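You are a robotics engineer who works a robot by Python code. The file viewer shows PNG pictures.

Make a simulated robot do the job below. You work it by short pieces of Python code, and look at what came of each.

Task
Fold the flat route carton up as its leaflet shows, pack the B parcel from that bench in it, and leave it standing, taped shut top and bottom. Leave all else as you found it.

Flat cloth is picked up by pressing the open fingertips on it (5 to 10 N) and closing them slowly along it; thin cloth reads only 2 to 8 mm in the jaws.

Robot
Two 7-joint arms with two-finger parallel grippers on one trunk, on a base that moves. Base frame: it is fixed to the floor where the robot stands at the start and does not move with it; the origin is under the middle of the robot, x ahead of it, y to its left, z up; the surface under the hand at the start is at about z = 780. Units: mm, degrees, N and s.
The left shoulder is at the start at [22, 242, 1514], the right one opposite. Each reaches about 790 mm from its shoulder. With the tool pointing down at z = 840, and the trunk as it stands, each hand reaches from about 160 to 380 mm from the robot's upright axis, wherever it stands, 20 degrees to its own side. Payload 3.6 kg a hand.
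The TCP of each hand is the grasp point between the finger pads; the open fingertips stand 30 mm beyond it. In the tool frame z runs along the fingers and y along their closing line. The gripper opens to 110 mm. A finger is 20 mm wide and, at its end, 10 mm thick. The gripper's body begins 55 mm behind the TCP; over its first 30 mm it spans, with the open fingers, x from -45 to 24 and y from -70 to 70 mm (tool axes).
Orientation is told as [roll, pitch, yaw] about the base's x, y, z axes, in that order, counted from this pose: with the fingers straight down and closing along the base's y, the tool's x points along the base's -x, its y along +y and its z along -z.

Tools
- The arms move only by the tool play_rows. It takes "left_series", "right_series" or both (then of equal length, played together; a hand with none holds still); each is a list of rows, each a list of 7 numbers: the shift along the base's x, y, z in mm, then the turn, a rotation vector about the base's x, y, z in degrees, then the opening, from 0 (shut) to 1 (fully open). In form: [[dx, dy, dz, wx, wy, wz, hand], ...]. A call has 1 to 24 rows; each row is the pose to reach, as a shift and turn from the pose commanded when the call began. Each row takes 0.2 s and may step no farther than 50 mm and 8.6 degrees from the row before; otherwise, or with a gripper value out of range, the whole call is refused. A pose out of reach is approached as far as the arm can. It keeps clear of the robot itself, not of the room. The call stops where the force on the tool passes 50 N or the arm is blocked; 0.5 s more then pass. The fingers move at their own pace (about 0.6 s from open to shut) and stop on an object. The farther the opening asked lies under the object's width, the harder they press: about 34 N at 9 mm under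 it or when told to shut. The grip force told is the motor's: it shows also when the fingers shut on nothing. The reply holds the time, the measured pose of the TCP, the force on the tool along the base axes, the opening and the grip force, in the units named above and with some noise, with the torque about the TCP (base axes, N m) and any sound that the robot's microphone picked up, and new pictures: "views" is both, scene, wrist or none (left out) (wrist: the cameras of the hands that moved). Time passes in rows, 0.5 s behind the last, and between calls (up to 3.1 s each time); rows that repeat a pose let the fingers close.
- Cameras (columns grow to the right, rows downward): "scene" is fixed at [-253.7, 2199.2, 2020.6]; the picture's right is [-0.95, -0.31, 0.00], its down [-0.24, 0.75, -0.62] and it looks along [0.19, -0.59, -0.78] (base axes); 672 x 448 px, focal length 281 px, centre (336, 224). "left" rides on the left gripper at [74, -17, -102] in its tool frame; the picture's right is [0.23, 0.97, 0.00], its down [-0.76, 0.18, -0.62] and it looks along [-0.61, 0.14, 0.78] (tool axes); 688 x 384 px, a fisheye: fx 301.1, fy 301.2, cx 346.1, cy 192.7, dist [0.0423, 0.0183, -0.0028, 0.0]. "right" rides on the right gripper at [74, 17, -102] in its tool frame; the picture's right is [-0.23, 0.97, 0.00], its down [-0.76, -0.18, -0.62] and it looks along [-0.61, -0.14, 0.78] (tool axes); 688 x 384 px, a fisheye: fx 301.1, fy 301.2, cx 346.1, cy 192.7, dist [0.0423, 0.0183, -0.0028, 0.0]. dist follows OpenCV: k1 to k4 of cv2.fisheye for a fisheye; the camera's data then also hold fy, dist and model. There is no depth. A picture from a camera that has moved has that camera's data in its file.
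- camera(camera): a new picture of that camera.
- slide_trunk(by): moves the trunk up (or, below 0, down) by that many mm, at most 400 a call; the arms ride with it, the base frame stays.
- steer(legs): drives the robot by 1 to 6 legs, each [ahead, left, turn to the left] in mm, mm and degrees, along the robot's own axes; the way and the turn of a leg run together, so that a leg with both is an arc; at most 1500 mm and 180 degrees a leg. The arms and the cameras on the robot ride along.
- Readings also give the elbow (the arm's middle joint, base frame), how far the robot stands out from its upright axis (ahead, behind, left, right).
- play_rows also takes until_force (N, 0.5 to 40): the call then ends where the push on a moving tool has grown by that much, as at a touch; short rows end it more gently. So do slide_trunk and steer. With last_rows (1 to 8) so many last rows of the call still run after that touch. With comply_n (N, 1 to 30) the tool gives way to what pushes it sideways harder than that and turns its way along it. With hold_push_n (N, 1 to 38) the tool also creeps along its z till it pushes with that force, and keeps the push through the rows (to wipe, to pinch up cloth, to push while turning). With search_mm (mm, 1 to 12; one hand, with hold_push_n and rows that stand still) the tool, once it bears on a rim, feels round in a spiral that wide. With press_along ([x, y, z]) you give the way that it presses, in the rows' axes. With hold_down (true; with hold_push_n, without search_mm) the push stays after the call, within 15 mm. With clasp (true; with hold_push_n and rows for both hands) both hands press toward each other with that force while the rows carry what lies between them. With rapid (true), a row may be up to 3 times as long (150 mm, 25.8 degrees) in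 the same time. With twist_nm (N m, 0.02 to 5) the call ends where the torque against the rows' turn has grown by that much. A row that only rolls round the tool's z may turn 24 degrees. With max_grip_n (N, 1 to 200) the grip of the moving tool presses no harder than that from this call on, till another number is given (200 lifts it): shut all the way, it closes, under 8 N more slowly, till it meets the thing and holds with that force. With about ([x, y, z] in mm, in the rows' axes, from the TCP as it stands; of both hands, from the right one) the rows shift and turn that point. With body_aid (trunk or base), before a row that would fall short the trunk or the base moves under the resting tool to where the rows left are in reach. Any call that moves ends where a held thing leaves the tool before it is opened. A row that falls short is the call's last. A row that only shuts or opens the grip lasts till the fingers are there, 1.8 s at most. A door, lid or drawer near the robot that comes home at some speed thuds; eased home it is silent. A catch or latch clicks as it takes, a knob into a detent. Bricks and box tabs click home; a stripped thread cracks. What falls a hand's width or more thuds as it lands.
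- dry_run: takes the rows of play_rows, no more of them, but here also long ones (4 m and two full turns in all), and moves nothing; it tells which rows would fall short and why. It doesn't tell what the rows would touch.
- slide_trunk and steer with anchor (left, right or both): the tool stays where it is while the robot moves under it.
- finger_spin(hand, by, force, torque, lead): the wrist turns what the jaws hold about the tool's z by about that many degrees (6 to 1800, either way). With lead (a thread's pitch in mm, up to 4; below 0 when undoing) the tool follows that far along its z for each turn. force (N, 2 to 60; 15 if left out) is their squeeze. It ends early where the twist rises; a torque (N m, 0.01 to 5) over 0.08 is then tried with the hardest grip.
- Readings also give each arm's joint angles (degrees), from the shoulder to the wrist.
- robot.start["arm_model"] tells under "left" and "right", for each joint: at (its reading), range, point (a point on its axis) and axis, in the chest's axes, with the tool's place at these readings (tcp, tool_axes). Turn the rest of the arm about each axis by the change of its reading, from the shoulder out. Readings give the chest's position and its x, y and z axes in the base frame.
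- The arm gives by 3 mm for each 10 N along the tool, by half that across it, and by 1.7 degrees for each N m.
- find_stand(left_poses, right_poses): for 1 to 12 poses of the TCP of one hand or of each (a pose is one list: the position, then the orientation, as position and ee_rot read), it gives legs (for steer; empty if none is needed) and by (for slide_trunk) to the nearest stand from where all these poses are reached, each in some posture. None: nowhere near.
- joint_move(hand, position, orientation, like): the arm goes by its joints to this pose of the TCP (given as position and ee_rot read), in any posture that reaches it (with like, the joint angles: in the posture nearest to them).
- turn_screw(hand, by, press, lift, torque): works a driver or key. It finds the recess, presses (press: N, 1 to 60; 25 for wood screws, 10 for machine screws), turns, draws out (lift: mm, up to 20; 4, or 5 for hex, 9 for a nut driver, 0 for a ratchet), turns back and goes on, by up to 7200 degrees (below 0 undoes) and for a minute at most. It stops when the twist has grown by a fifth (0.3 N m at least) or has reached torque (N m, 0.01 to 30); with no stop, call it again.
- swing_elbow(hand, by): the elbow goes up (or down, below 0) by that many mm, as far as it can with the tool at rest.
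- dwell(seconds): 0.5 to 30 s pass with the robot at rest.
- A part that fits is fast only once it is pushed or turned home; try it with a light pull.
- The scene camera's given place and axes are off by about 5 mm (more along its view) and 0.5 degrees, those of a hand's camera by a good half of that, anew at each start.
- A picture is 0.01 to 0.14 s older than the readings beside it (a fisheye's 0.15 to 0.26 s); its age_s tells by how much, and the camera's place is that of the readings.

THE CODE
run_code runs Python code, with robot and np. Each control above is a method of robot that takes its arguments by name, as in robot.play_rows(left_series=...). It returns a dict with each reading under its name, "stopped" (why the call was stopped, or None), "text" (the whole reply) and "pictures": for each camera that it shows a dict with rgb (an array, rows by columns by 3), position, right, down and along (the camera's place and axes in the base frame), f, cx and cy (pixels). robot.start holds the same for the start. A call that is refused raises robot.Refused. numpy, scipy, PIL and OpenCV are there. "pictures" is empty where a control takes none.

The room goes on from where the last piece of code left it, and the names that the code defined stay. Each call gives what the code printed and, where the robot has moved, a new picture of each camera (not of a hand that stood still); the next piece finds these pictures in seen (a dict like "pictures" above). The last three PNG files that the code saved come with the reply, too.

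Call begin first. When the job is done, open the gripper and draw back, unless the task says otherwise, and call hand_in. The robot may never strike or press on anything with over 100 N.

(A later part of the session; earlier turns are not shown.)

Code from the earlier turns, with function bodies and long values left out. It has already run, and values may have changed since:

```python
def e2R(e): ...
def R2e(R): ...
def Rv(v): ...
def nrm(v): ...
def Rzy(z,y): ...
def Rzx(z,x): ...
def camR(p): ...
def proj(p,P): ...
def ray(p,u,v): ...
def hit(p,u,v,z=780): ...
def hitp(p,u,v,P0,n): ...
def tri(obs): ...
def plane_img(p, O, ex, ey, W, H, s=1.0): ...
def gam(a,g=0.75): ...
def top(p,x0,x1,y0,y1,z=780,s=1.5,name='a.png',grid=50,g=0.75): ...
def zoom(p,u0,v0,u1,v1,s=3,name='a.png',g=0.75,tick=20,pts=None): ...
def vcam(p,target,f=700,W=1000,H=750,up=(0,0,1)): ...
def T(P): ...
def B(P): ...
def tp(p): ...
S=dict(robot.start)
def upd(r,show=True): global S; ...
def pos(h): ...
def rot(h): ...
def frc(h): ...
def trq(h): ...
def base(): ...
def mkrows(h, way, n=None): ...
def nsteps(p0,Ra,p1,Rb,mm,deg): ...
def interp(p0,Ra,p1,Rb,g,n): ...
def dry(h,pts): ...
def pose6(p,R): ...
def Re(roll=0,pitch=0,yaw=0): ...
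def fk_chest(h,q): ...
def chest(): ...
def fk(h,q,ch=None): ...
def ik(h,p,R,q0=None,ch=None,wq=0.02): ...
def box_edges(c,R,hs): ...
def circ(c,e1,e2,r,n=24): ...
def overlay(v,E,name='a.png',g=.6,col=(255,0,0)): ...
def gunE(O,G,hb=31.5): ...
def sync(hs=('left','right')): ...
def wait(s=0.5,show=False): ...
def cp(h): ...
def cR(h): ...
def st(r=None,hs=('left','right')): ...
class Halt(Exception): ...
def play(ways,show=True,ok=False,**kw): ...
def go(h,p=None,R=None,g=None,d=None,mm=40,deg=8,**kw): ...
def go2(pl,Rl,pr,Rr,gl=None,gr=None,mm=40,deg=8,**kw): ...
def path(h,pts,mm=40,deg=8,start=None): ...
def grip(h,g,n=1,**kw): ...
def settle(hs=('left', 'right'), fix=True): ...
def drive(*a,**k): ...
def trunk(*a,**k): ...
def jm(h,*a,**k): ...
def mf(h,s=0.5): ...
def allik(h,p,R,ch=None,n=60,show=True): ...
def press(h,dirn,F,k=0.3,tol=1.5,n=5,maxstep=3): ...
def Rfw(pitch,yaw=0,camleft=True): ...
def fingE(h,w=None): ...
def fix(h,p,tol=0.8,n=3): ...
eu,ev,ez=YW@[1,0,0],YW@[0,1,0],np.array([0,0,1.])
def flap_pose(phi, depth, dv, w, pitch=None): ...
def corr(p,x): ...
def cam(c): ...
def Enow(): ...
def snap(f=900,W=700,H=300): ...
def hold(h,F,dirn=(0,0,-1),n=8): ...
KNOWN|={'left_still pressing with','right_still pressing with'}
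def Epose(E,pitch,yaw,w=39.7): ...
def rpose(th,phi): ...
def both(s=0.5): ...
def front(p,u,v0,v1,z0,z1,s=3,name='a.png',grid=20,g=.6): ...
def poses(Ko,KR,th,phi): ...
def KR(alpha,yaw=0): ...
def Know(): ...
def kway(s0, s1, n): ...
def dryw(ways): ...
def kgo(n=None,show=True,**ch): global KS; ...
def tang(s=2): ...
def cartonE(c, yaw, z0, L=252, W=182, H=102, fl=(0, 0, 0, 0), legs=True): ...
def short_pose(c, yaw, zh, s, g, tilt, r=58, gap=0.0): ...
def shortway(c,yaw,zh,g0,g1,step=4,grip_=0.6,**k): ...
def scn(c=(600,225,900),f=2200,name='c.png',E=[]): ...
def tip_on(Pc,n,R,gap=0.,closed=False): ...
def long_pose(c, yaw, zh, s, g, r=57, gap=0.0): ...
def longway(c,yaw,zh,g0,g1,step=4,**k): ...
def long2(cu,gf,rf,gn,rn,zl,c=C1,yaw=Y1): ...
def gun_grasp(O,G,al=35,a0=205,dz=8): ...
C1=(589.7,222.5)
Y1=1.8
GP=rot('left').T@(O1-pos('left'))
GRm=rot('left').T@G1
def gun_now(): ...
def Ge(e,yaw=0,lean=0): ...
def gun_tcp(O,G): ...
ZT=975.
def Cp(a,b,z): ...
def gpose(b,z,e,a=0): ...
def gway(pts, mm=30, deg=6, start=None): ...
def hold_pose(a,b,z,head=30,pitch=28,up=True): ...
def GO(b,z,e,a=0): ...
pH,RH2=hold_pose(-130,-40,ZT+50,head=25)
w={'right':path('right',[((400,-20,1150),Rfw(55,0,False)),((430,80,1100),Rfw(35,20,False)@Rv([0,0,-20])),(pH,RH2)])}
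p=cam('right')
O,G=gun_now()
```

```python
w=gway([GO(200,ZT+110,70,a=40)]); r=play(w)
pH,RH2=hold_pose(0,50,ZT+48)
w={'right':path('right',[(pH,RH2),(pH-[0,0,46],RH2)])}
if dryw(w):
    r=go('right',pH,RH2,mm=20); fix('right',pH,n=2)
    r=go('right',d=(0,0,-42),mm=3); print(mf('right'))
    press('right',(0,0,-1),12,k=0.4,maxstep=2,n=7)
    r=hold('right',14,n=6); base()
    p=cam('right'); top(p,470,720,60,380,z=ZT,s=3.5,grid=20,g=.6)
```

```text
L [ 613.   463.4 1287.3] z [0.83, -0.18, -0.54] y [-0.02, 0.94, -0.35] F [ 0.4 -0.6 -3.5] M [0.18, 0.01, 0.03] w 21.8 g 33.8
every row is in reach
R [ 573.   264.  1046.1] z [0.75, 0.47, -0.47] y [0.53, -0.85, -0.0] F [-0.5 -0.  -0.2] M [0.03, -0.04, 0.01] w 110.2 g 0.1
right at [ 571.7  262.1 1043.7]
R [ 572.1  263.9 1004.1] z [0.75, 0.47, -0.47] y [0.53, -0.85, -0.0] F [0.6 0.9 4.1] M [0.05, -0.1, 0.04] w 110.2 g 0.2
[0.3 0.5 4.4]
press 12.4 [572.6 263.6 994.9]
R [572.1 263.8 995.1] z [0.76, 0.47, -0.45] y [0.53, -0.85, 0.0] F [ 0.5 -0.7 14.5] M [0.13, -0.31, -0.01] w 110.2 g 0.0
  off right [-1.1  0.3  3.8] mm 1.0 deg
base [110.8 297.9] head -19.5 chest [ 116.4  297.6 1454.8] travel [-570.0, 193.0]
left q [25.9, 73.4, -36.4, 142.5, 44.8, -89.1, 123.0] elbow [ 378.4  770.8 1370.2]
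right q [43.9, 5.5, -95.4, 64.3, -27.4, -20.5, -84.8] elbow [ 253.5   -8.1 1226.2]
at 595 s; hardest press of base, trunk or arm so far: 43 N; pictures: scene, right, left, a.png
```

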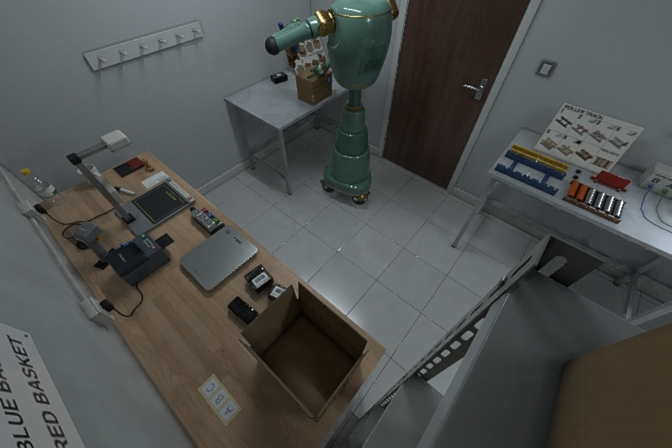

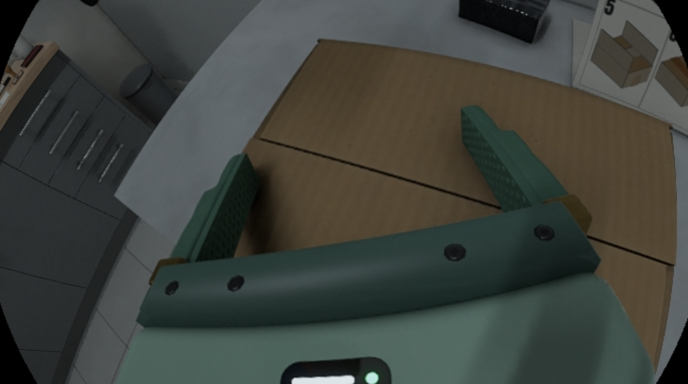

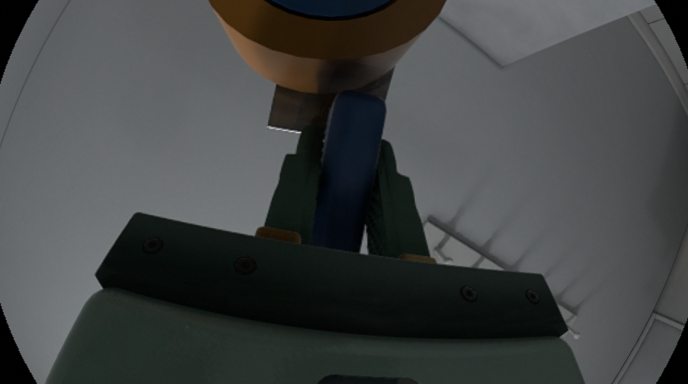

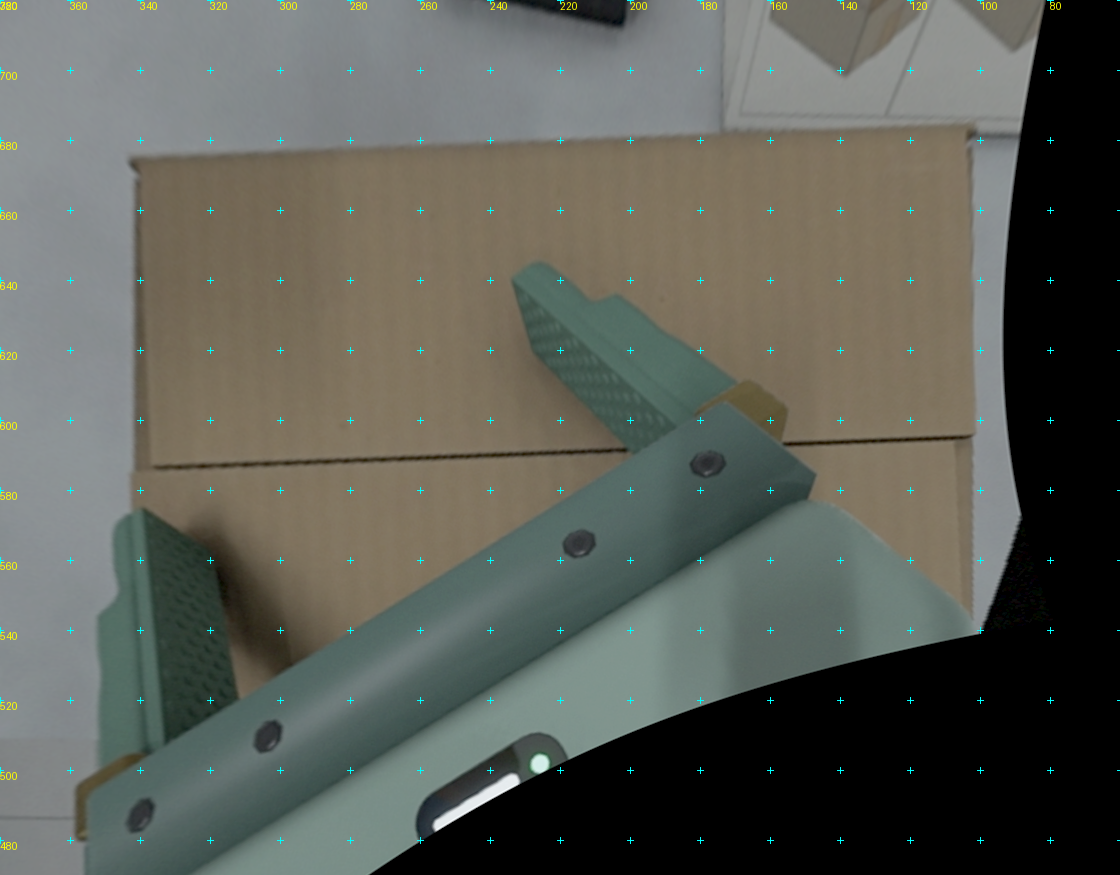

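```python
C1=(591,222);Y1=2.1;ZT=973.
w=gway([GO(60,ZT+100,80,a=30),GO(-165,ZT+90,88,a=15),GO(-162,ZT+20,88),GO(-160,ZT-52,88)],mm=30)
w2=gway([GO(-138,ZT-52,88),GO(-138,ZT,88),GO(-126,ZT+12,85),GO(-70,ZT+12,85)],start=GO(-160,ZT-52,88))
if dryw({'left':w['left']+w2['left']}):
    r=play(w); settle('left'); st(); base()
    p=cam('right'); overlay(vcam(p,(595,100,960),f=600,W=1000,H=700),gunE(*gun_now()))
```

```text
every row is in reach
L [ 588.    37.7 1124.3] z [0.82, 0.0, -0.57] y [-0.03, 1.0, -0.04] F [-0.6 -0.7 -4.4] M [0.13, 0.03, 0.01] w 21.8 g 33.8
  off left [-3.1  0.1 -0.4] mm 0.4 deg
err {'left': array([-3.2, -0.2, -0.4])}
L [ 593.6   38.2 1124.6] z [0.82, 0.0, -0.57] y [-0.03, 1.0, -0.04] F [ 0.2 -0.4 -3.7] M [0.1, 0.04, 0.03] w 21.8 g 34.4
R [572.8 262.8 994.8] z [0.76, 0.47, -0.45] y [0.53, -0.85, 0.0] F [-0.7  0.5 14.9] M [0.15, -0.29, 0.0] w 110.2 g 0.0
base [110.8 297.9] head -19.5 chest [ 116.7  298.7 1456.9] travel [-570.0, 193.0]
left q [56.8, -19.6, -84.9, 45.6, 29.6, -97.8, 129.2] elbow [ 395.7  314.9 1301.4]
right q [43.2, 5.2, -94.7, 63.3, -29.0, -19.7, -84.5] elbow [ 254.2   -5.9 1224.9]
at 601 s; hardest press of base, trunk or arm so far: 43 N; pictures: scene, left, a.png
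```

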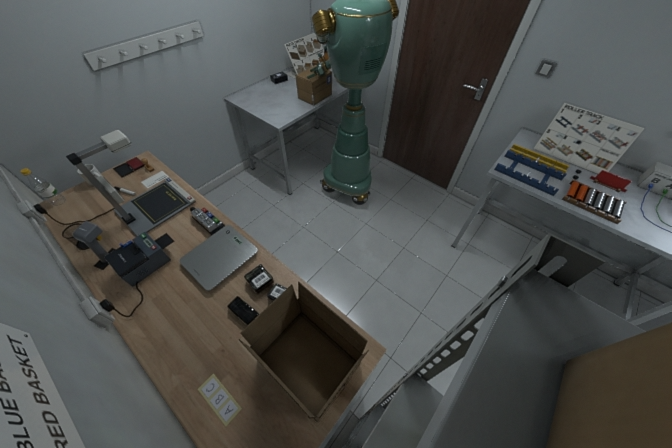

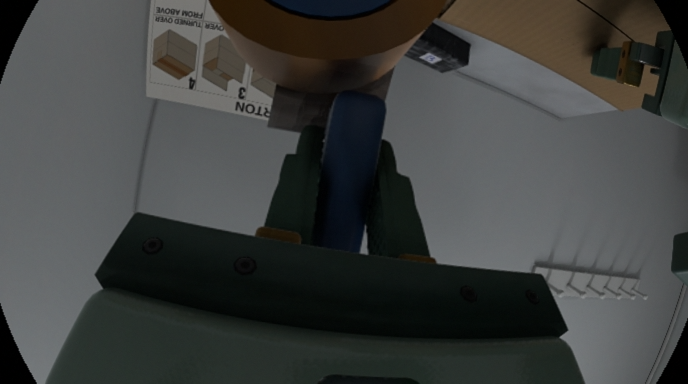

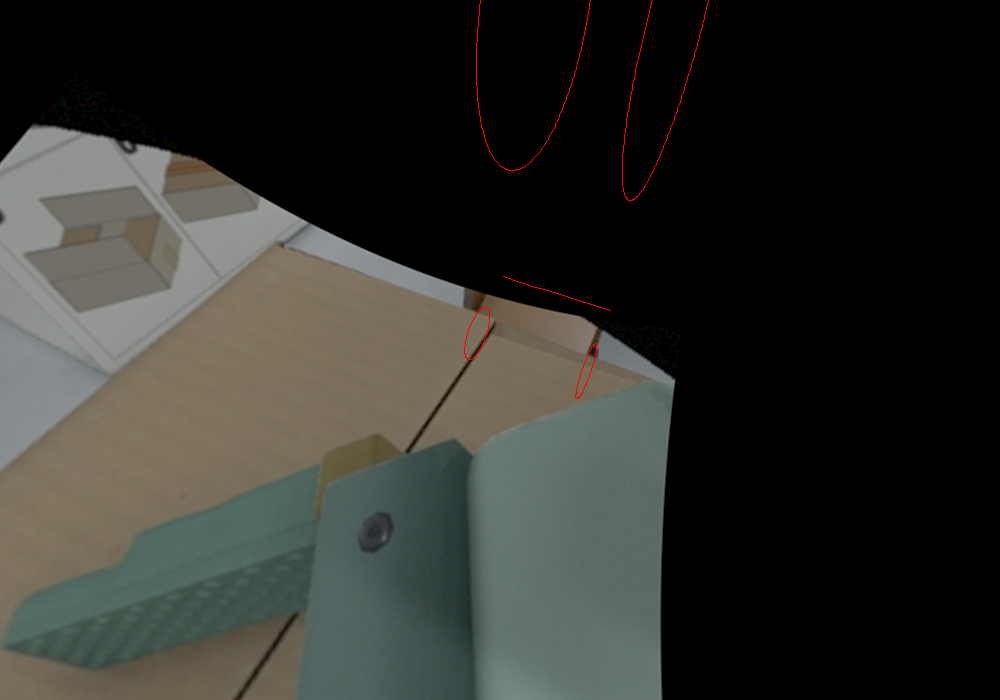

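```python
WG=np.array([0,0,-4.15])
def gst(s=0.5):
    r=wait(s); O,G=gun_now(); q=Rv([0,0,-Y1])@(O-[C1[0],C1[1],0]); f=T(r['left_mean force'])-WG
    ex={k:v for k,v in r.items() if k not in KNOWN and 'joints allow' not in k and k!='stops so far'}
    print('roller a,b,dz',np.round([q[0],q[1],q[2]-ZT],1),'e %.1f'%np.degrees(np.arctan2(G[2,0],G[1,0])),'F',f,'M',np.round(trq('left'),2).tolist(),'w',S['left_grip_width'],'| R',pos('right'),T(r['right_mean force']),ex if ex else '')
    return q,f
gst()
r=play(gway([GO(-128,ZT-52,88)],mm=2),until_force=2.5); q,f=gst()
for i in range(5):
    if -f[1]>4.3: break
    go('left',d=Rv([0,0,Y1])@[0,1.5,0],show=False); q,f=gst()
```

```text
roller a,b,dz [   3.1 -159.5  -52.2] e 88.0 F [ 0.1  0.1 -0.2] M [0.08, 0.03, -0.02] w 21.8 | R [572.8 262.8 994.8] [ 0.1 -0.2 15.1] 
L [ 593.2   58.8 1125.8] z [0.82, -0.01, -0.57] y [-0.03, 1.0, -0.05] F [ 0.2 -2.1 -3.7] M [-0.25, 0.02, -0.05] w 21.8 g 33.7
STOPPED: stopped in row 13 (left hand): the force on the tool changed by as much as was asked; the commanded pose now lies on the row's line, as far along as the tool got
  off left [  3.3 -10.9   1.1] mm 0.8 deg
roller a,b,dz [   3.2 -141.4  -51.2] e 87.3 F [-0.1 -2.1  0.1] M [-0.41, 0.03, -0.06] w 21.8 | R [572.8 262.6 994.8] [-0.4 -0.1 14.9] 
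roller a,b,dz [   2.9 -142.9  -51.8] e 87.0 F [ 0.  -3.5  0.2] M [-0.53, 0.02, -0.05] w 21.8 | R [572.8 262.6 994.8] [ 0.1  0.3 14.5] 
L [ 592.7   60.4 1125.8] z [0.82, -0.02, -0.57] y [-0.02, 1.0, -0.06] F [-0.5 -4.3 -4.4] M [-0.78, 0.0, -0.14] w 21.8 g 34.1
EXTRA {'heard': 'rip'}
roller a,b,dz [   2.4 -142.1  -51.4] e 86.6 F [-0.2 -4.6  0.2] M [-0.75, 0.03, -0.11] w 21.8 | R [572.7 262.5 994.8] [-0.1  0.1 15. ]
at 608 s; hardest press of base, trunk or arm so far: 43 N; pictures: scene, left
```

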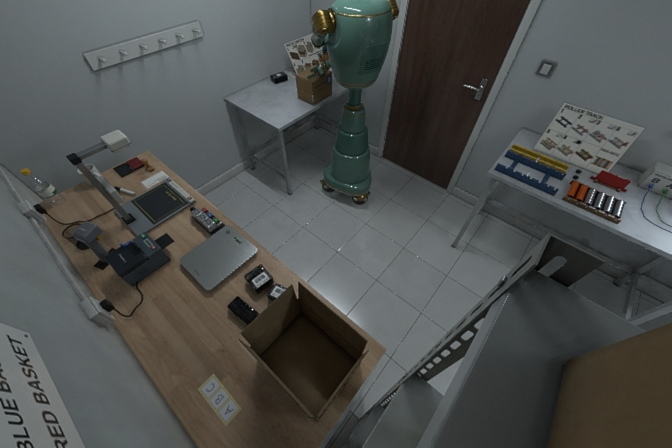

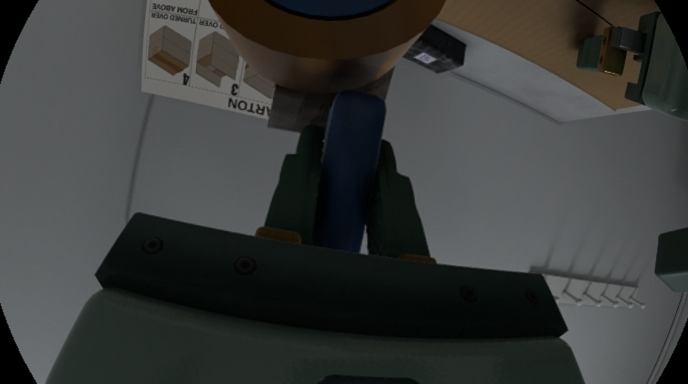

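```python
eb=Rv([0,0,Y1])@np.array([0,1.,0]); ea=Rv([0,0,Y1])@np.array([1.,0,0])
def gmove(d=(0,0,0),de=0.,mm=3,deg=1.5,**k):
    # shift the commanded roller centre by d (table axes) and turn the gun about the roller by de
    O,G=cp('left')+cR('left')@GP,cR('left')@GRm
    r=play(gway([(O+np.array(d,float),Rv(ea*de)@G)],mm=mm,deg=deg),show=False,**k); return r
for i in range(4):
    gmove(ez*10+eb*np.clip((5.8+f[1])*1.0,-2,2)-ea*np.clip(q[0]*0.4,-1,1)); q,f=gst()
```

```text
roller a,b,dz [   1.8 -141.7  -41. ] e 86.7 F [ 0.2 -3.9 -0.4] M [-0.7, 0.1, -0.09] w 21.8 | R [572.8 262.5 994.8] [-0.3  0.1 15.2] 
L [ 591.    63.6 1144.8] z [0.82, -0.02, -0.58] y [-0.02, 1.0, -0.07] F [ 0.4 -5.5 -4.6] M [-0.98, 0.05, -0.09] w 21.8 g 34.2
EXTRA {'heard': 'rip'}
roller a,b,dz [   0.7 -140.8  -32.6] e 86.1 F [-0.5 -5.2 -0.2] M [-0.98, 0.04, -0.08] w 21.8 | R [572.8 262.4 994.8] [ 0.1  0.1 14.6] 
roller a,b,dz [   0.8 -141.4  -21.2] e 86.2 F [-0.1 -4.9 -0.7] M [-0.93, 0.03, -0.08] w 21.8 | R [572.8 262.4 994.8] [-0.   0.7 14.6] 
L [ 590.    63.6 1166.2] z [0.82, -0.02, -0.57] y [-0.02, 1.0, -0.07] F [-0.8 -5.4 -4.3] M [-0.98, 0.04, -0.1] w 21.8 g 33.7
EXTRA {'heard': 'rip'}
roller a,b,dz [  -0.2 -141.   -11.2] e 86.1 F [-0.1 -5.2 -0.5] M [-0.97, 0.05, -0.09] w 21.8 | R [572.8 262.3 994.8] [-0.3  0.4 14.7]
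at 614 s; hardest press of base, trunk or arm so far: 43 N; pictures: scene, left
```

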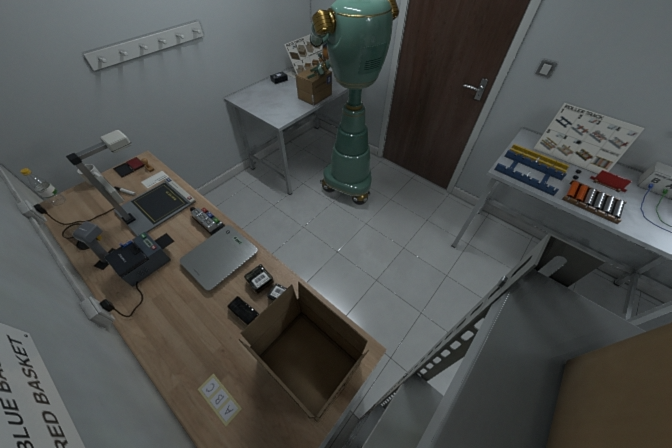

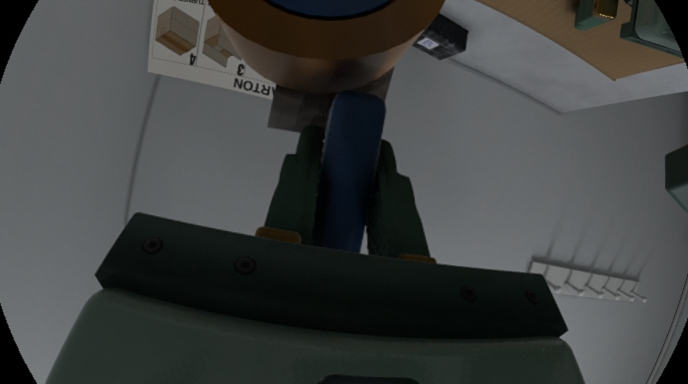

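```python
KNOWN|={'heard'}
HEARD=[]
_upd=upd
def upd(r,show=True):
    if 'heard' in r: HEARD.append((r['t'],r['heard'])); print('   heard:',r['heard'])
    return _upd(r,show)
def cmd_of(ps,F): 
    ps=np.radians(ps); return np.array([-12*np.cos(ps)+1.35*F*np.cos(ps),12*np.sin(ps)-0.25*F*np.sin(ps)])
gmove(ez*7+eb*0.3); q,f=gst()
prev=cmd_of(0,5.3)
for ps,F in[(15,5.6),(30,6),(45,6.5),(60,7),(75,7.5),(90,8)]:
    c=cmd_of(ps,F); d=c-prev; prev=c
    gmove(eb*d[0]+ez*d[1],mm=1.5); print(ps,end=' '); q,f=gst()
    if np.linalg.norm(f)>18: break
p=cam('right'); overlay(vcam(p,(595,100,975),f=800,W=1000,H=700),gunE(*gun_now()))
```

```text
roller a,b,dz [  -1.1 -142.6   -5.8] e 86.1 F [ 0.3 -4.9 -0.1] M [-0.96, 0.03, -0.07] w 21.8 | R [572.8 262.4 994.8] [ 0.  -0.4 15. ] 
15 roller a,b,dz [  -0.3 -140.    -0.5] e 86.1 F [ 0.  -5.7  1.4] M [-0.93, 0.03, -0.09] w 21.8 | R [572.8 262.3 994.8] [ 0.4 -0.2 14.7] 
   heard: rip
30 roller a,b,dz [  -0.3 -136.4    3.3] e 86.6 F [-0.3 -4.8  5.9] M [-0.76, 0.0, -0.05] w 21.8 | R [572.5 262.3 994.8] [ 0.2  0.1 14. ] 
45 roller a,b,dz [   0.9 -135.3    4.1] e 86.8 F [-0.5 -3.9  1.9] M [-0.68, 0.01, -0.07] w 21.8 | R [572.5 262.5 994.8] [-0.6 -0.3 15. ] 
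60 roller a,b,dz [   1.3 -135.2    4.3] e 86.6 F [-0.  -4.8  2. ] M [-0.75, 0.05, -0.06] w 21.8 | R [572.7 262.4 994.8] [-0.   0.6 14.4] 
75 roller a,b,dz [  -0.4 -135.5    7.6] e 86.6 F [-0.1 -4.7  2.7] M [-0.81, -0.06, -0.06] w 21.8 | R [572.7 262.4 994.8] [-0.2  0.6 14.8] 
90 roller a,b,dz [  -0.7 -135.5    7.5] e 86.5 F [-0.2 -5.1  3.8] M [-0.84, -0.03, -0.07] w 21.8 | R [572.6 262.4 994.8] [-0.1 -0.1 14.4]
at 622 s; hardest press of base, trunk or arm so far: 43 N; pictures: scene, left, a.png
```

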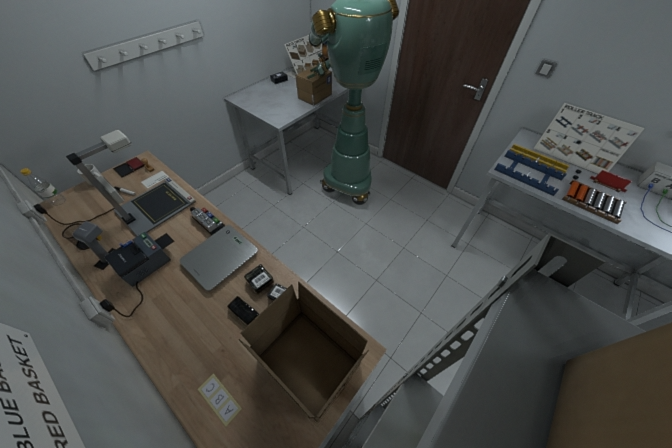

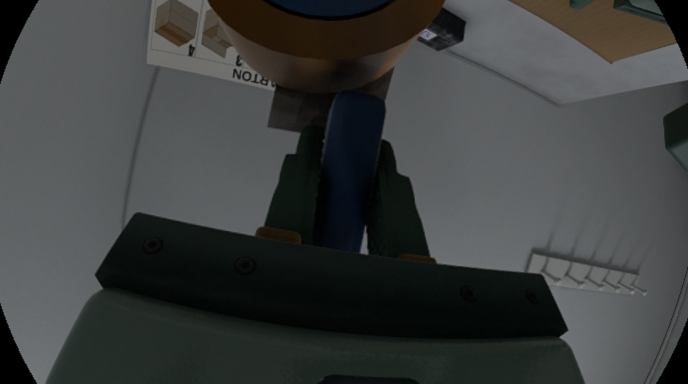

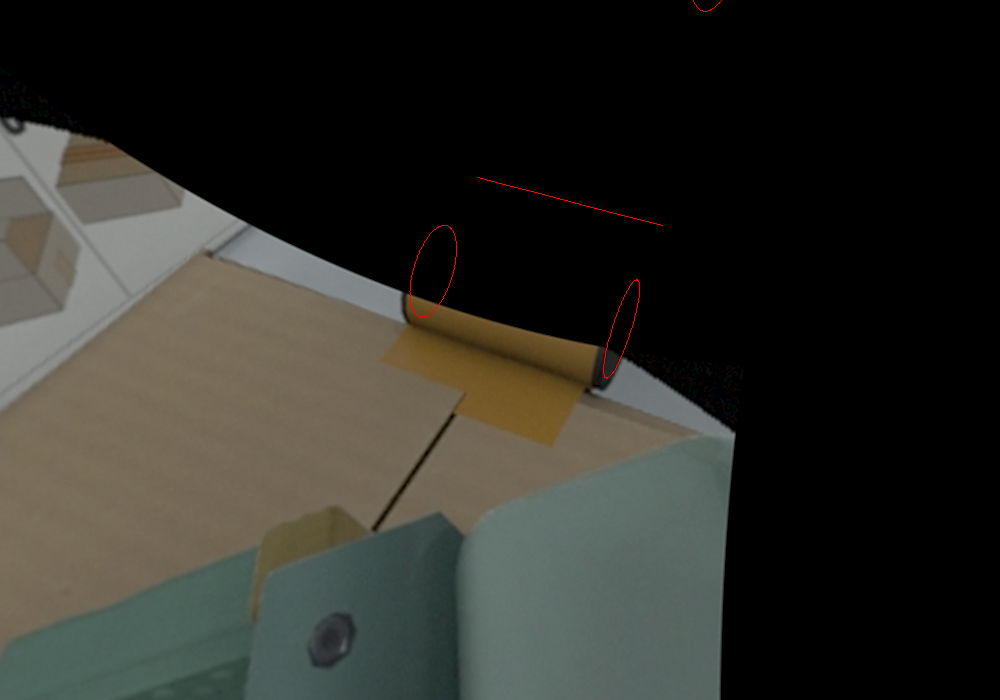

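```python
for i in range(4):
    gmove(ez*1.2+eb*1,mm=1.5); q,f=gst()
    if f[1]>-2.5: break
def top_run(b1,F=8,step=6,de=0,kz=0.2):
    global q,f
    while q[1]<b1-2:
        s=min(step,b1-q[1])
        gmove(eb*s+ez*np.clip((f[2]-F)*kz,-1.5,1.5)-ea*np.clip(q[0]*0.4,-1,1),de=de*s,mm=3); q,f=gst()
        if np.linalg.norm(f)>22 or f[1]<-7: print('high force'); break
top_run(-72)
p=cam('right'); overlay(vcam(p,(595,140,975),f=800,W=1000,H=700),gunE(*gun_now()))
```

```text
roller a,b,dz [   1.1 -133.4    6.9] e 86.4 F [-0.3 -5.2  3.6] M [-0.85, -0.01, -0.08] w 21.8 | R [572.7 262.4 994.8] [-0.1  0.3 14.6] 
roller a,b,dz [  -0.6 -130.    10.2] e 86.9 F [-0.4 -3.5  6.2] M [-0.58, -0.02, -0.04] w 21.8 | R [572.6 262.4 994.8] [ 0.1 -0.1 14.6] 
roller a,b,dz [   0.6 -123.6   10.7] e 88.3 F [ 0.5 -0.3  4.9] M [0.18, -0.12, -0.01] w 21.8 | R [572.6 262.9 994.8] [ 0.   0.6 14.2] 
roller a,b,dz [  -1.6 -117.5   12.3] e 88.2 F [-0.2 -0.9  8.5] M [0.1, -0.0, -0.02] w 21.8 | R [572.4 262.8 994.8] [ 0.1 -0.1 14.2] 
roller a,b,dz [   0.4 -113.3   11.7] e 88.2 F [-0.3 -0.9  7.3] M [0.14, 0.11, 0.0] w 21.8 | R [572.4 262.8 994.8] [ 0.4  0.1 13.9] 
roller a,b,dz [   0.9 -105.6   11.5] e 88.2 F [-0.  -1.   9.5] M [0.1, 0.04, 0.02] w 21.8 | R [572.4 262.8 994.8] [ 0.4 -0.3 13.8] 
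   heard: rip
roller a,b,dz [ -0.6 -99.6  11. ] e 88.2 F [-0.2 -1.1  8.8] M [0.14, 0.03, -0.01] w 21.8 | R [572.4 262.8 994.8] [ 0.   0.1 13.9] 
roller a,b,dz [ -0.4 -91.4  11.7] e 88.3 F [ 0.5 -0.6  7.4] M [0.12, -0.0, 0.02] w 21.8 | R [572.4 262.8 994.8] [-0.2  0.1 14.7] 
roller a,b,dz [ -0.  -89.2  11.7] e 88.3 F [-0.4 -1.   7.8] M [0.09, 0.08, -0.01] w 21.8 | R [572.4 262.8 994.8] [ 0.4  0.5 14.2] 
roller a,b,dz [ -0.2 -82.2  12.5] e 88.3 F [ 0.2 -1.   9.7] M [0.12, 0.03, 0.0] w 21.8 | R [572.4 262.8 994.8] [ 0.   0.5 14.1] 
   heard: rip
roller a,b,dz [ -0.5 -75.   12.2] e 88.1 F [ 0.1 -1.   6.8] M [0.09, 0.01, -0.04] w 21.8 | R [572.3 262.9 994.8] [ 0.2 -0.2 14. ] 
roller a,b,dz [ -0.2 -71.9  11.8] e 88.3 F [ 0.5 -0.7  7.1] M [0.15, 0.04, 0.01] w 21.8 | R [572.3 262.9 994.8] [-0.3  0.4 14.5]
at 638 s; hardest press of base, trunk or arm so far: 43 N; pictures: scene, left, a.png
```

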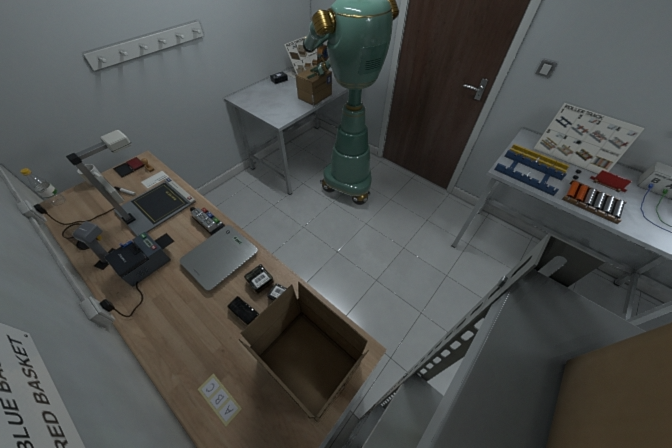

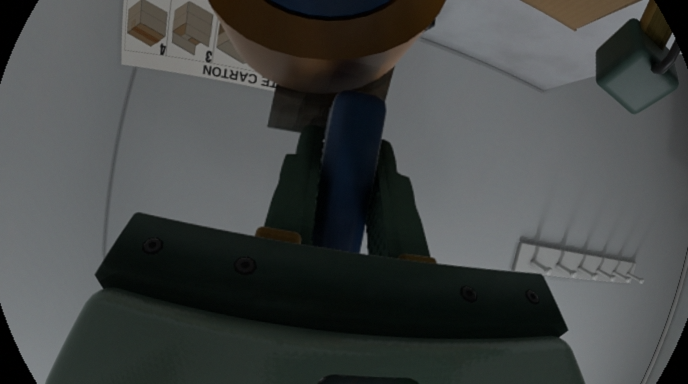

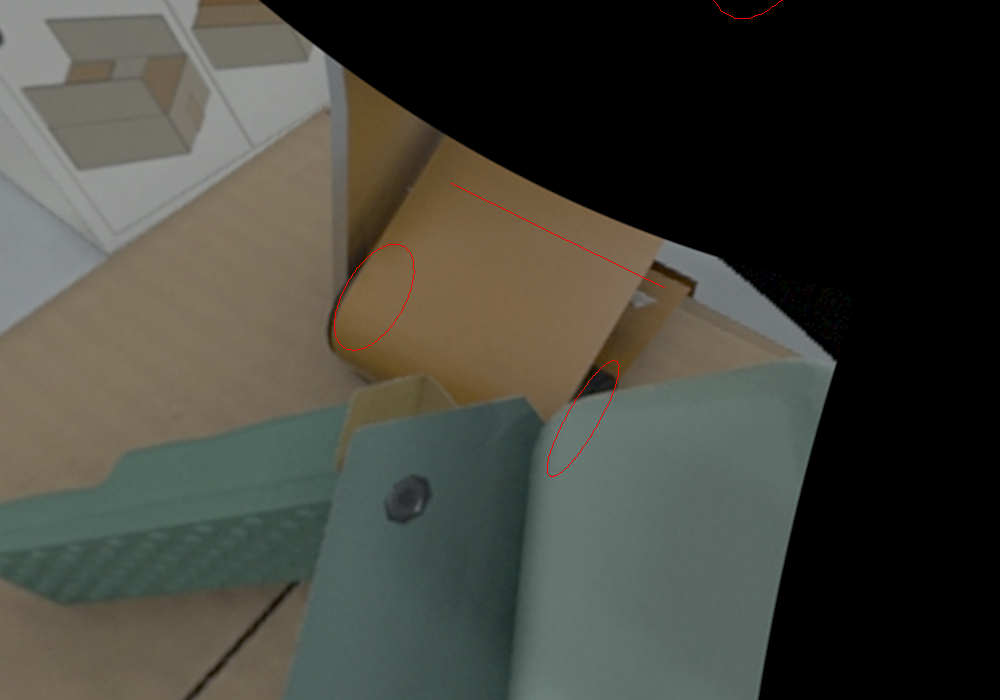

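```python
r=hold('left',9,n=4); q,f=gst()
sync(('right',))
pN,RN=hold_pose(-60,-15,ZT,head=5)
w={'right':path('right',[(cp('right')+[0,0,16],None),(cp('right')+[-45,-15,16],None),(pN+[0,0,14],RN)],mm=10,deg=3)}
if dryw(w):
    r=play(w); q,f=gst()
    p=cam('right'); overlay(vcam(p,(595,190,975),f=600,W=1100,H=700),[])
    base()
```

```text
L [ 587.7  124.7 1188.4] z [0.82, 0.01, -0.58] y [-0.03, 1.0, -0.03] F [ 0.  -0.6  3.9] M [0.11, 0.0, -0.02] w 21.8 g 34.1
roller a,b,dz [ -0.1 -71.7  11.8] e 88.4 F [-0.6 -0.8  7.7] M [0.21, 0.11, 0.02] w 21.8 | R [572.3 262.9 994.8] [ 0.1 -0.1 13.7] 
every row is in reach
R [ 511.8  201.7 1004.6] z [0.87, 0.11, -0.48] y [0.12, -0.99, -0.0] F [-0.2  0.4  0.1] M [0.01, -0.02, 0.01] w 110.2 g 0.1
  off right [-1.3 -0.8 -4.3] mm 0.8 deg
roller a,b,dz [  0.6 -72.   12.1] e 88.5 F [-0.2 -0.6  8.5] M [0.22, 0.1, 0.01] w 21.8 | R [ 511.9  201.6 1004.4] [-0.1 -0.4 -0. ] 
base [110.8 297.9] head -19.5 chest [ 117.4  296.7 1457.8] travel [-572.0, 192.0]
left q [50.9, -0.1, -73.0, 85.8, 36.8, -125.6, 131.0] elbow [ 437.2  412.  1265.4]
right q [32.0, 15.1, -87.7, 85.7, -16.5, -57.1, -79.2] elbow [ 191.1  -41.9 1194.5]
at 645 s; hardest press of base, trunk or arm so far: 43 N; pictures: scene, right, a.png
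```

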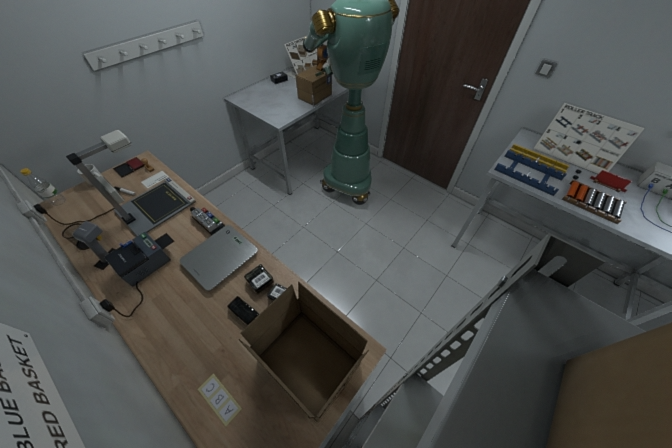

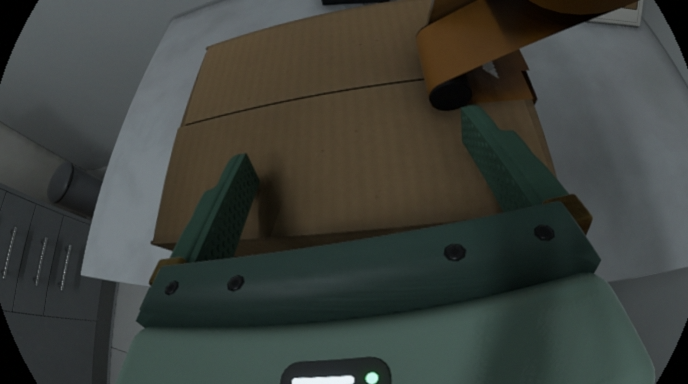

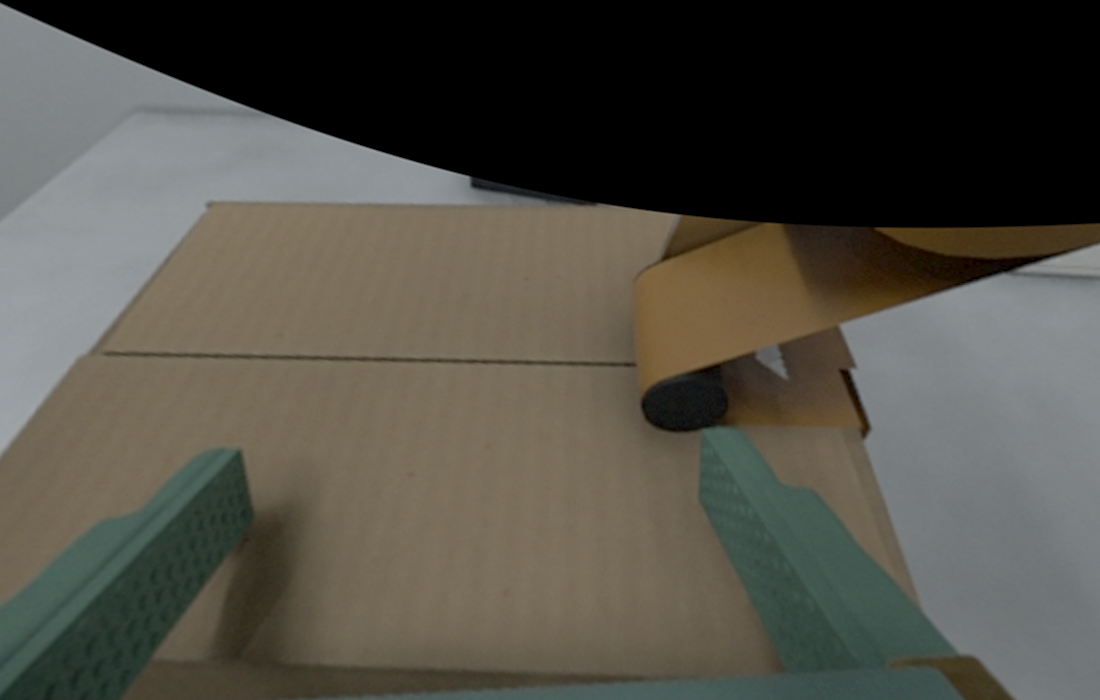

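```python
r=go('right',d=(0,0,-16),mm=2,until_force=4,show=False)
r=hold('right',13,n=8); q,f=gst()
w=gway([GO(30,ZT+12,85),GO(120,ZT+12,40),GO(138,ZT,32),GO(138,ZT-52,30),GO(138,ZT-52,60)],mm=25)
if dryw(w):
    top_run(30,step=10)
    p=cam('right'); overlay(vcam(p,(595,220,975),f=600,W=1100,H=700),[]); base()
```

```text
R [514.3 202.7 995.5] z [0.87, 0.11, -0.48] y [0.12, -0.99, -0.0] F [-0.4  0.1  1.5] M [-0.05, -0.05, -0.02] w 110.2 g 0.1
STOPPED: stopped in row 6 (right hand): the force on the tool changed by as much as was asked; the commanded pose now lies on the row's line, as far along as the tool got
R [514.5 204.  995.9] z [0.88, 0.11, -0.47] y [0.12, -0.99, -0.0] F [ 0.1  0.  12.2] M [-0.02, -0.24, 0.01] w 110.2 g 0.0
roller a,b,dz [ -0.4 -71.2  11.2] e 88.4 F [-0.2 -0.5  9.7] M [0.2, 0.06, 0.03] w 21.8 | R [514.4 204.1 996. ] [-0.1 -0.4 12.1] 
every row is in reach
roller a,b,dz [  0.4 -61.3  10.8] e 88.3 F [ 0.2 -0.8  7.9] M [0.09, 0.04, 0.01] w 21.8 | R [514.9 202.  996.3] [ 0.   0.2 13.8] 
   heard: rip
roller a,b,dz [  0.9 -52.3  12.2] e 88.3 F [-0.  -0.9  6.9] M [0.12, 0.0, 0.0] w 21.8 | R [514.9 201.9 996.3] [ 0.2 -0.3 13.6] 
roller a,b,dz [  0.5 -44.3  10.9] e 88.2 F [ 0.5 -0.9  9.4] M [0.12, -0.02, 0.01] w 21.8 | R [514.8 201.8 996.3] [ 0.  -0.  13.5] 
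   heard: rip
roller a,b,dz [ -0.3 -31.4  11.1] e 88.3 F [ 0.1 -0.9  7.3] M [0.1, 0.01, -0.01] w 21.8 | R [514.9 201.9 996.3] [ 0.5  0.2 13.5] 
roller a,b,dz [ -1.  -22.6  10.8] e 88.2 F [ 0.  -0.5  7.2] M [0.12, 0.07, 0.0] w 21.8 | R [514.9 201.9 996.3] [ 0.1  0.1 13.8] 
   heard: rip
roller a,b,dz [ -0.4 -12.3  11.7] e 88.2 F [-0.1 -1.2  9.6] M [0.11, 0.02, -0.02] w 21.8 | R [514.8 201.9 996.3] [ 0.  -0.2 13.5] 
roller a,b,dz [-0.2 -2.4 10.8] e 88.2 F [-0.1 -1.   9.1] M [0.1, 0.01, 0.0] w 21.8 | R [514.8 201.8 996.3] [ 0.2  0.2 13.6] 
   heard: rip
roller a,b,dz [ 1.9  7.6 12.9] e 88.3 F [ 0.3 -0.9  7.9] M [0.13, 0.02, -0.03] w 21.8 | R [514.8 201.8 996.3] [ 0.1 -0.1 13.7] 
roller a,b,dz [ 1.8 17.3 10.2] e 88.2 F [ 0.  -0.5  8.3] M [0.11, 0.0, 0.05] w 21.8 | R [514.9 201.9 996.3] [-0.4  0.  13.3] 
   heard: rip
roller a,b,dz [-0.6 28.9 10.8] e 88.3 F [-0.7 -0.5  4.3] M [0.13, 0.08, 0.03] w 21.8 | R [515.  201.9 996.3] [-0.3 -0.1 13.5] 
base [110.8 297.9] head -19.5 chest [ 115.9  297.7 1457. ] travel [-571.0, 192.0]
left q [43.4, 16.7, -69.1, 108.5, 39.0, -132.1, 131.8] elbow [ 440.6  507.2 1242.5]
right q [31.5, 14.0, -87.8, 82.7, -19.9, -55.3, -77.3] elbow [ 191.4  -34.9 1192.2]
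at 665 s; hardest press of base, trunk or arm so far: 43 N; pictures: scene, right, left, a.png
```

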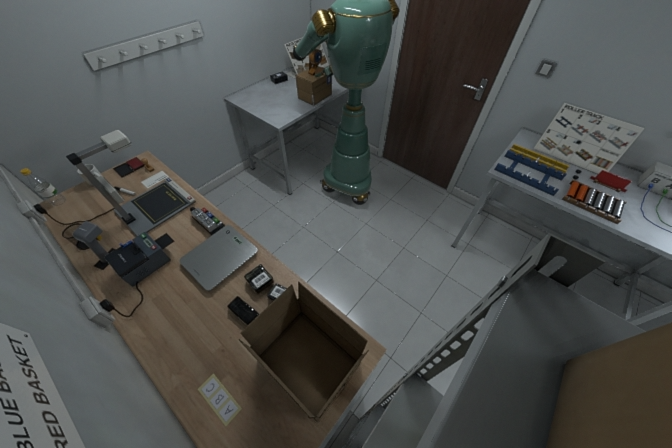

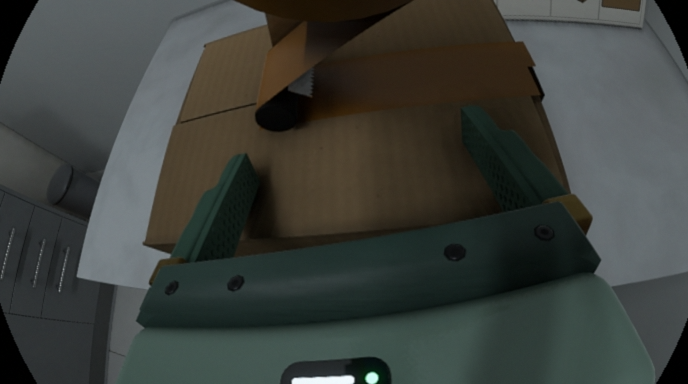

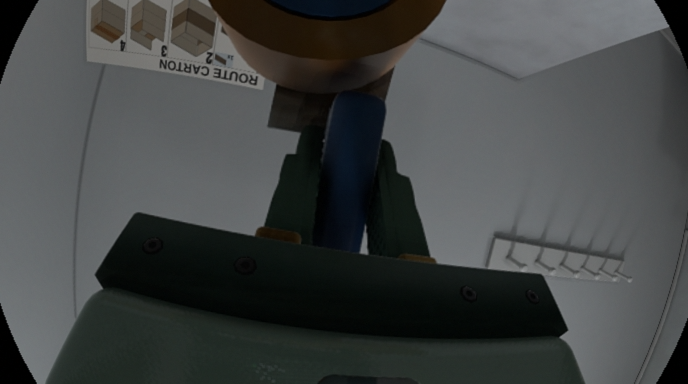

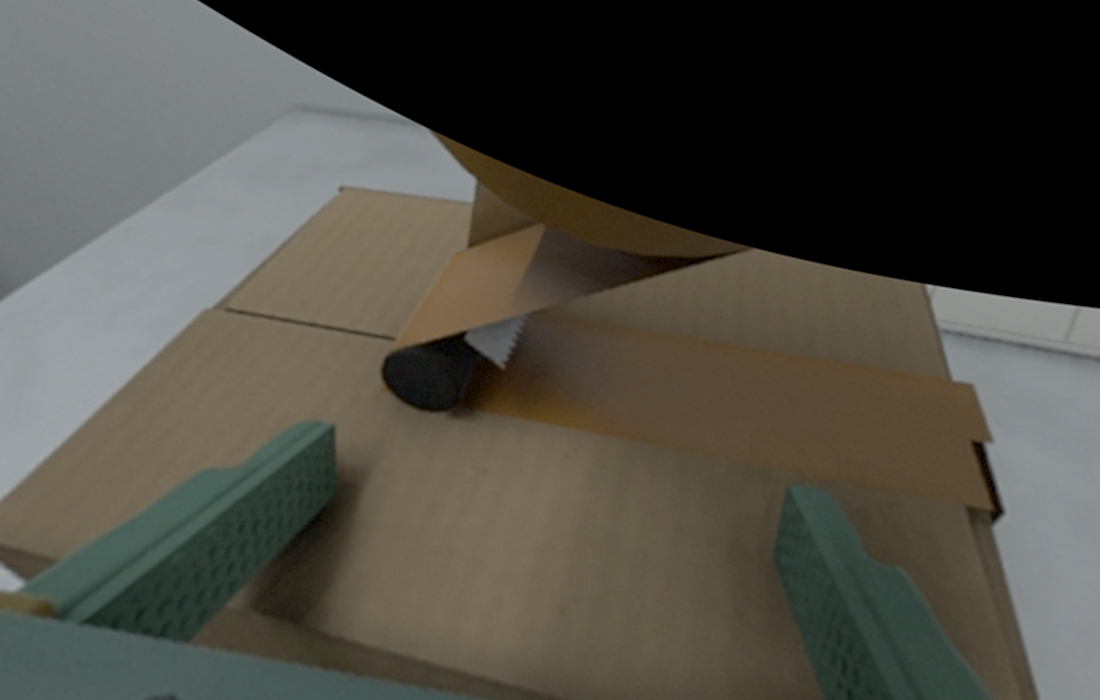

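```python
def e_now(): 
    G=gun_now()[1]; return np.degrees(np.arctan2(G[2,0],G[1,0]))
def Cm(e):
    e=np.radians(e); a=np.array([np.cos(e),np.sin(e)]); b=np.array([-np.sin(e),np.cos(e)]); return 0.25*np.outer(a,a)+1.35*np.outer(b,b)
def tilt_run(b1,e1,F=7.5,step=5):
    global q,f
    while q[1]<b1-2:
        s=min(step,b1-q[1]); e=e_now(); de=float(np.clip((e1-e)*s/max(b1-q[1],s),-4.5,0))
        fd=np.array([-0.8,F]); fz=np.array([-0.8,f[2]])
        d=np.array([s,0])-(Cm(e+de)-Cm(e))@fd-0.7*Cm(e)@(fd-fz)
        gmove(eb*d[0]+ez*np.clip(d[1],-3,3)-ea*np.clip(q[0]*0.4,-1,1),de=de,mm=3); q,f=gst()
        if np.linalg.norm(f)>20 or f[1]<-7: print('high force'); break
tilt_run(108,32)
p=cam('right'); overlay(vcam(p,(595,290,975),f=700,W=1100,H=700),gunE(*gun_now())); base()
```

```text
roller a,b,dz [-0.7 34.3 11.4] e 84.8 F [ 0.1 -0.5  7. ] M [0.03, 0.06, 0.03] w 21.8 | R [515.  202.  996.3] [ 0.4 -0.2 13.8] 
roller a,b,dz [-0.1 38.7 12.5] e 81.1 F [-0.5 -0.2  9.7] M [0.07, 0.16, 0.01] w 21.8 | R [514.8 201.9 996.3] [ 0.5 -0.3 13.6] 
roller a,b,dz [-0.3 41.8 10.6] e 77.0 F [-0.3 -0.3 12.2] M [-0.09, 0.09, -0.02] w 21.8 | R [514.6 202.1 996.3] [ 0.2 -0.3 13.2] 
   heard: rip
roller a,b,dz [ 2.  46.3 11.4] e 73.5 F [-0.2 -1.   8.9] M [-0.3, 0.07, 0.01] w 21.8 | R [514.8 202.1 996.3] [ 0.3  0.2 13.5] 
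roller a,b,dz [ 0.4 49.2 11.1] e 70.0 F [ 0.3 -1.   8. ] M [-0.29, -0.0, 0.0] w 21.8 | R [514.8 202.1 996.3] [ 0.2  0.4 13.7] 
roller a,b,dz [-1.1 55.7 11.7] e 66.7 F [-0.  -0.6  8. ] M [-0.35, -0.02, 0.01] w 21.8 | R [515.  202.  996.3] [-0.1  0.  13.5] 
roller a,b,dz [ 0.5 61.4 10.6] e 63.4 F [ 0.2 -0.3  7.6] M [-0.32, -0.06, 0.0] w 21.8 | R [514.9 202.1 996.3] [-0.  -0.  13.4] 
   heard: rip
roller a,b,dz [-0.7 66.5 12. ] e 59.8 F [ 0.5 -1.   8.7] M [-0.56, -0.01, 0.0] w 21.8 | R [514.8 202.1 996.3] [ 0.5  0.4 13.4] 
roller a,b,dz [-0.6 68.4 11.8] e 56.3 F [-0.2 -0.9  8.4] M [-0.54, 0.07, 0.0] w 21.8 | R [514.7 202.1 996.4] [ 0.3 -0.  12.2] 
roller a,b,dz [ 0.6 74.4 12.4] e 53.2 F [ 0.3 -0.8  8.2] M [-0.63, 0.03, 0.03] w 21.8 | R [514.8 202.3 996.4] [-0.5 -0.4 11.9] 
roller a,b,dz [-1.4 82.  12.2] e 50.4 F [-0.  -0.8  6.2] M [-0.41, 0.0, 0.02] w 21.8 | R [514.9 202.4 996.4] [ 0.  -0.3 11.8] 
roller a,b,dz [-0.6 85.7 11.8] e 46.4 F [-0.3 -1.2  7.2] M [-0.71, 0.05, -0.03] w 21.8 | R [514.1 203.8 994.6] [ 0.4  0.4 12.8] 
   heard: rip
roller a,b,dz [ 0.6 89.7 12.9] e 43.3 F [ 0.1 -0.6  6.8] M [-0.63, 0.02, 0.0] w 21.8 | R [514.1 203.8 994.6] [ 0.  -0.  14.1] 
roller a,b,dz [ 0.8 95.9 10.8] e 40.2 F [ 0.2 -0.  10.6] M [-1.13, 0.0, 0.02] w 22.0 | R [513.9 204.  994.6] [ 0.4 -0.1 13.6] 
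roller a,b,dz [ -0.  100.5  10.6] e 37.0 F [-0.2  0.1  6.3] M [-0.64, -0.05, -0.02] w 22.0 | R [514.4 204.1 994.6] [ 0.4 -0.8 13.7] 
roller a,b,dz [  1.5 105.   12.2] e 33.2 F [-0.6 -0.2  7.4] M [-0.69, -0.01, -0.04] w 22.0 | R [514.2 203.9 994.6] [ 0.3 -0.1 13.7] 
   heard: rip
roller a,b,dz [ -0.2 107.7  11.7] e 32.2 F [0.4 0.  7.8] M [-1.01, -0.04, 0.06] w 21.8 | R [514.3 204.  994.6] [-0.1 -0.3 13.6] 
base [110.8 297.9] head -19.5 chest [ 117.2  298.7 1457.2] travel [-571.0, 192.0]
left q [-23.5, 61.7, -22.3, 120.5, -45.1, -34.3, 175.0] elbow [ 267.7  786.1 1300. ]
right q [31.4, 14.1, -87.8, 82.9, -19.9, -55.4, -77.3] elbow [ 189.6  -34.  1193.8]
at 691 s; hardest press of base, trunk or arm so far: 43 N; pictures: scene, left, a.png
```

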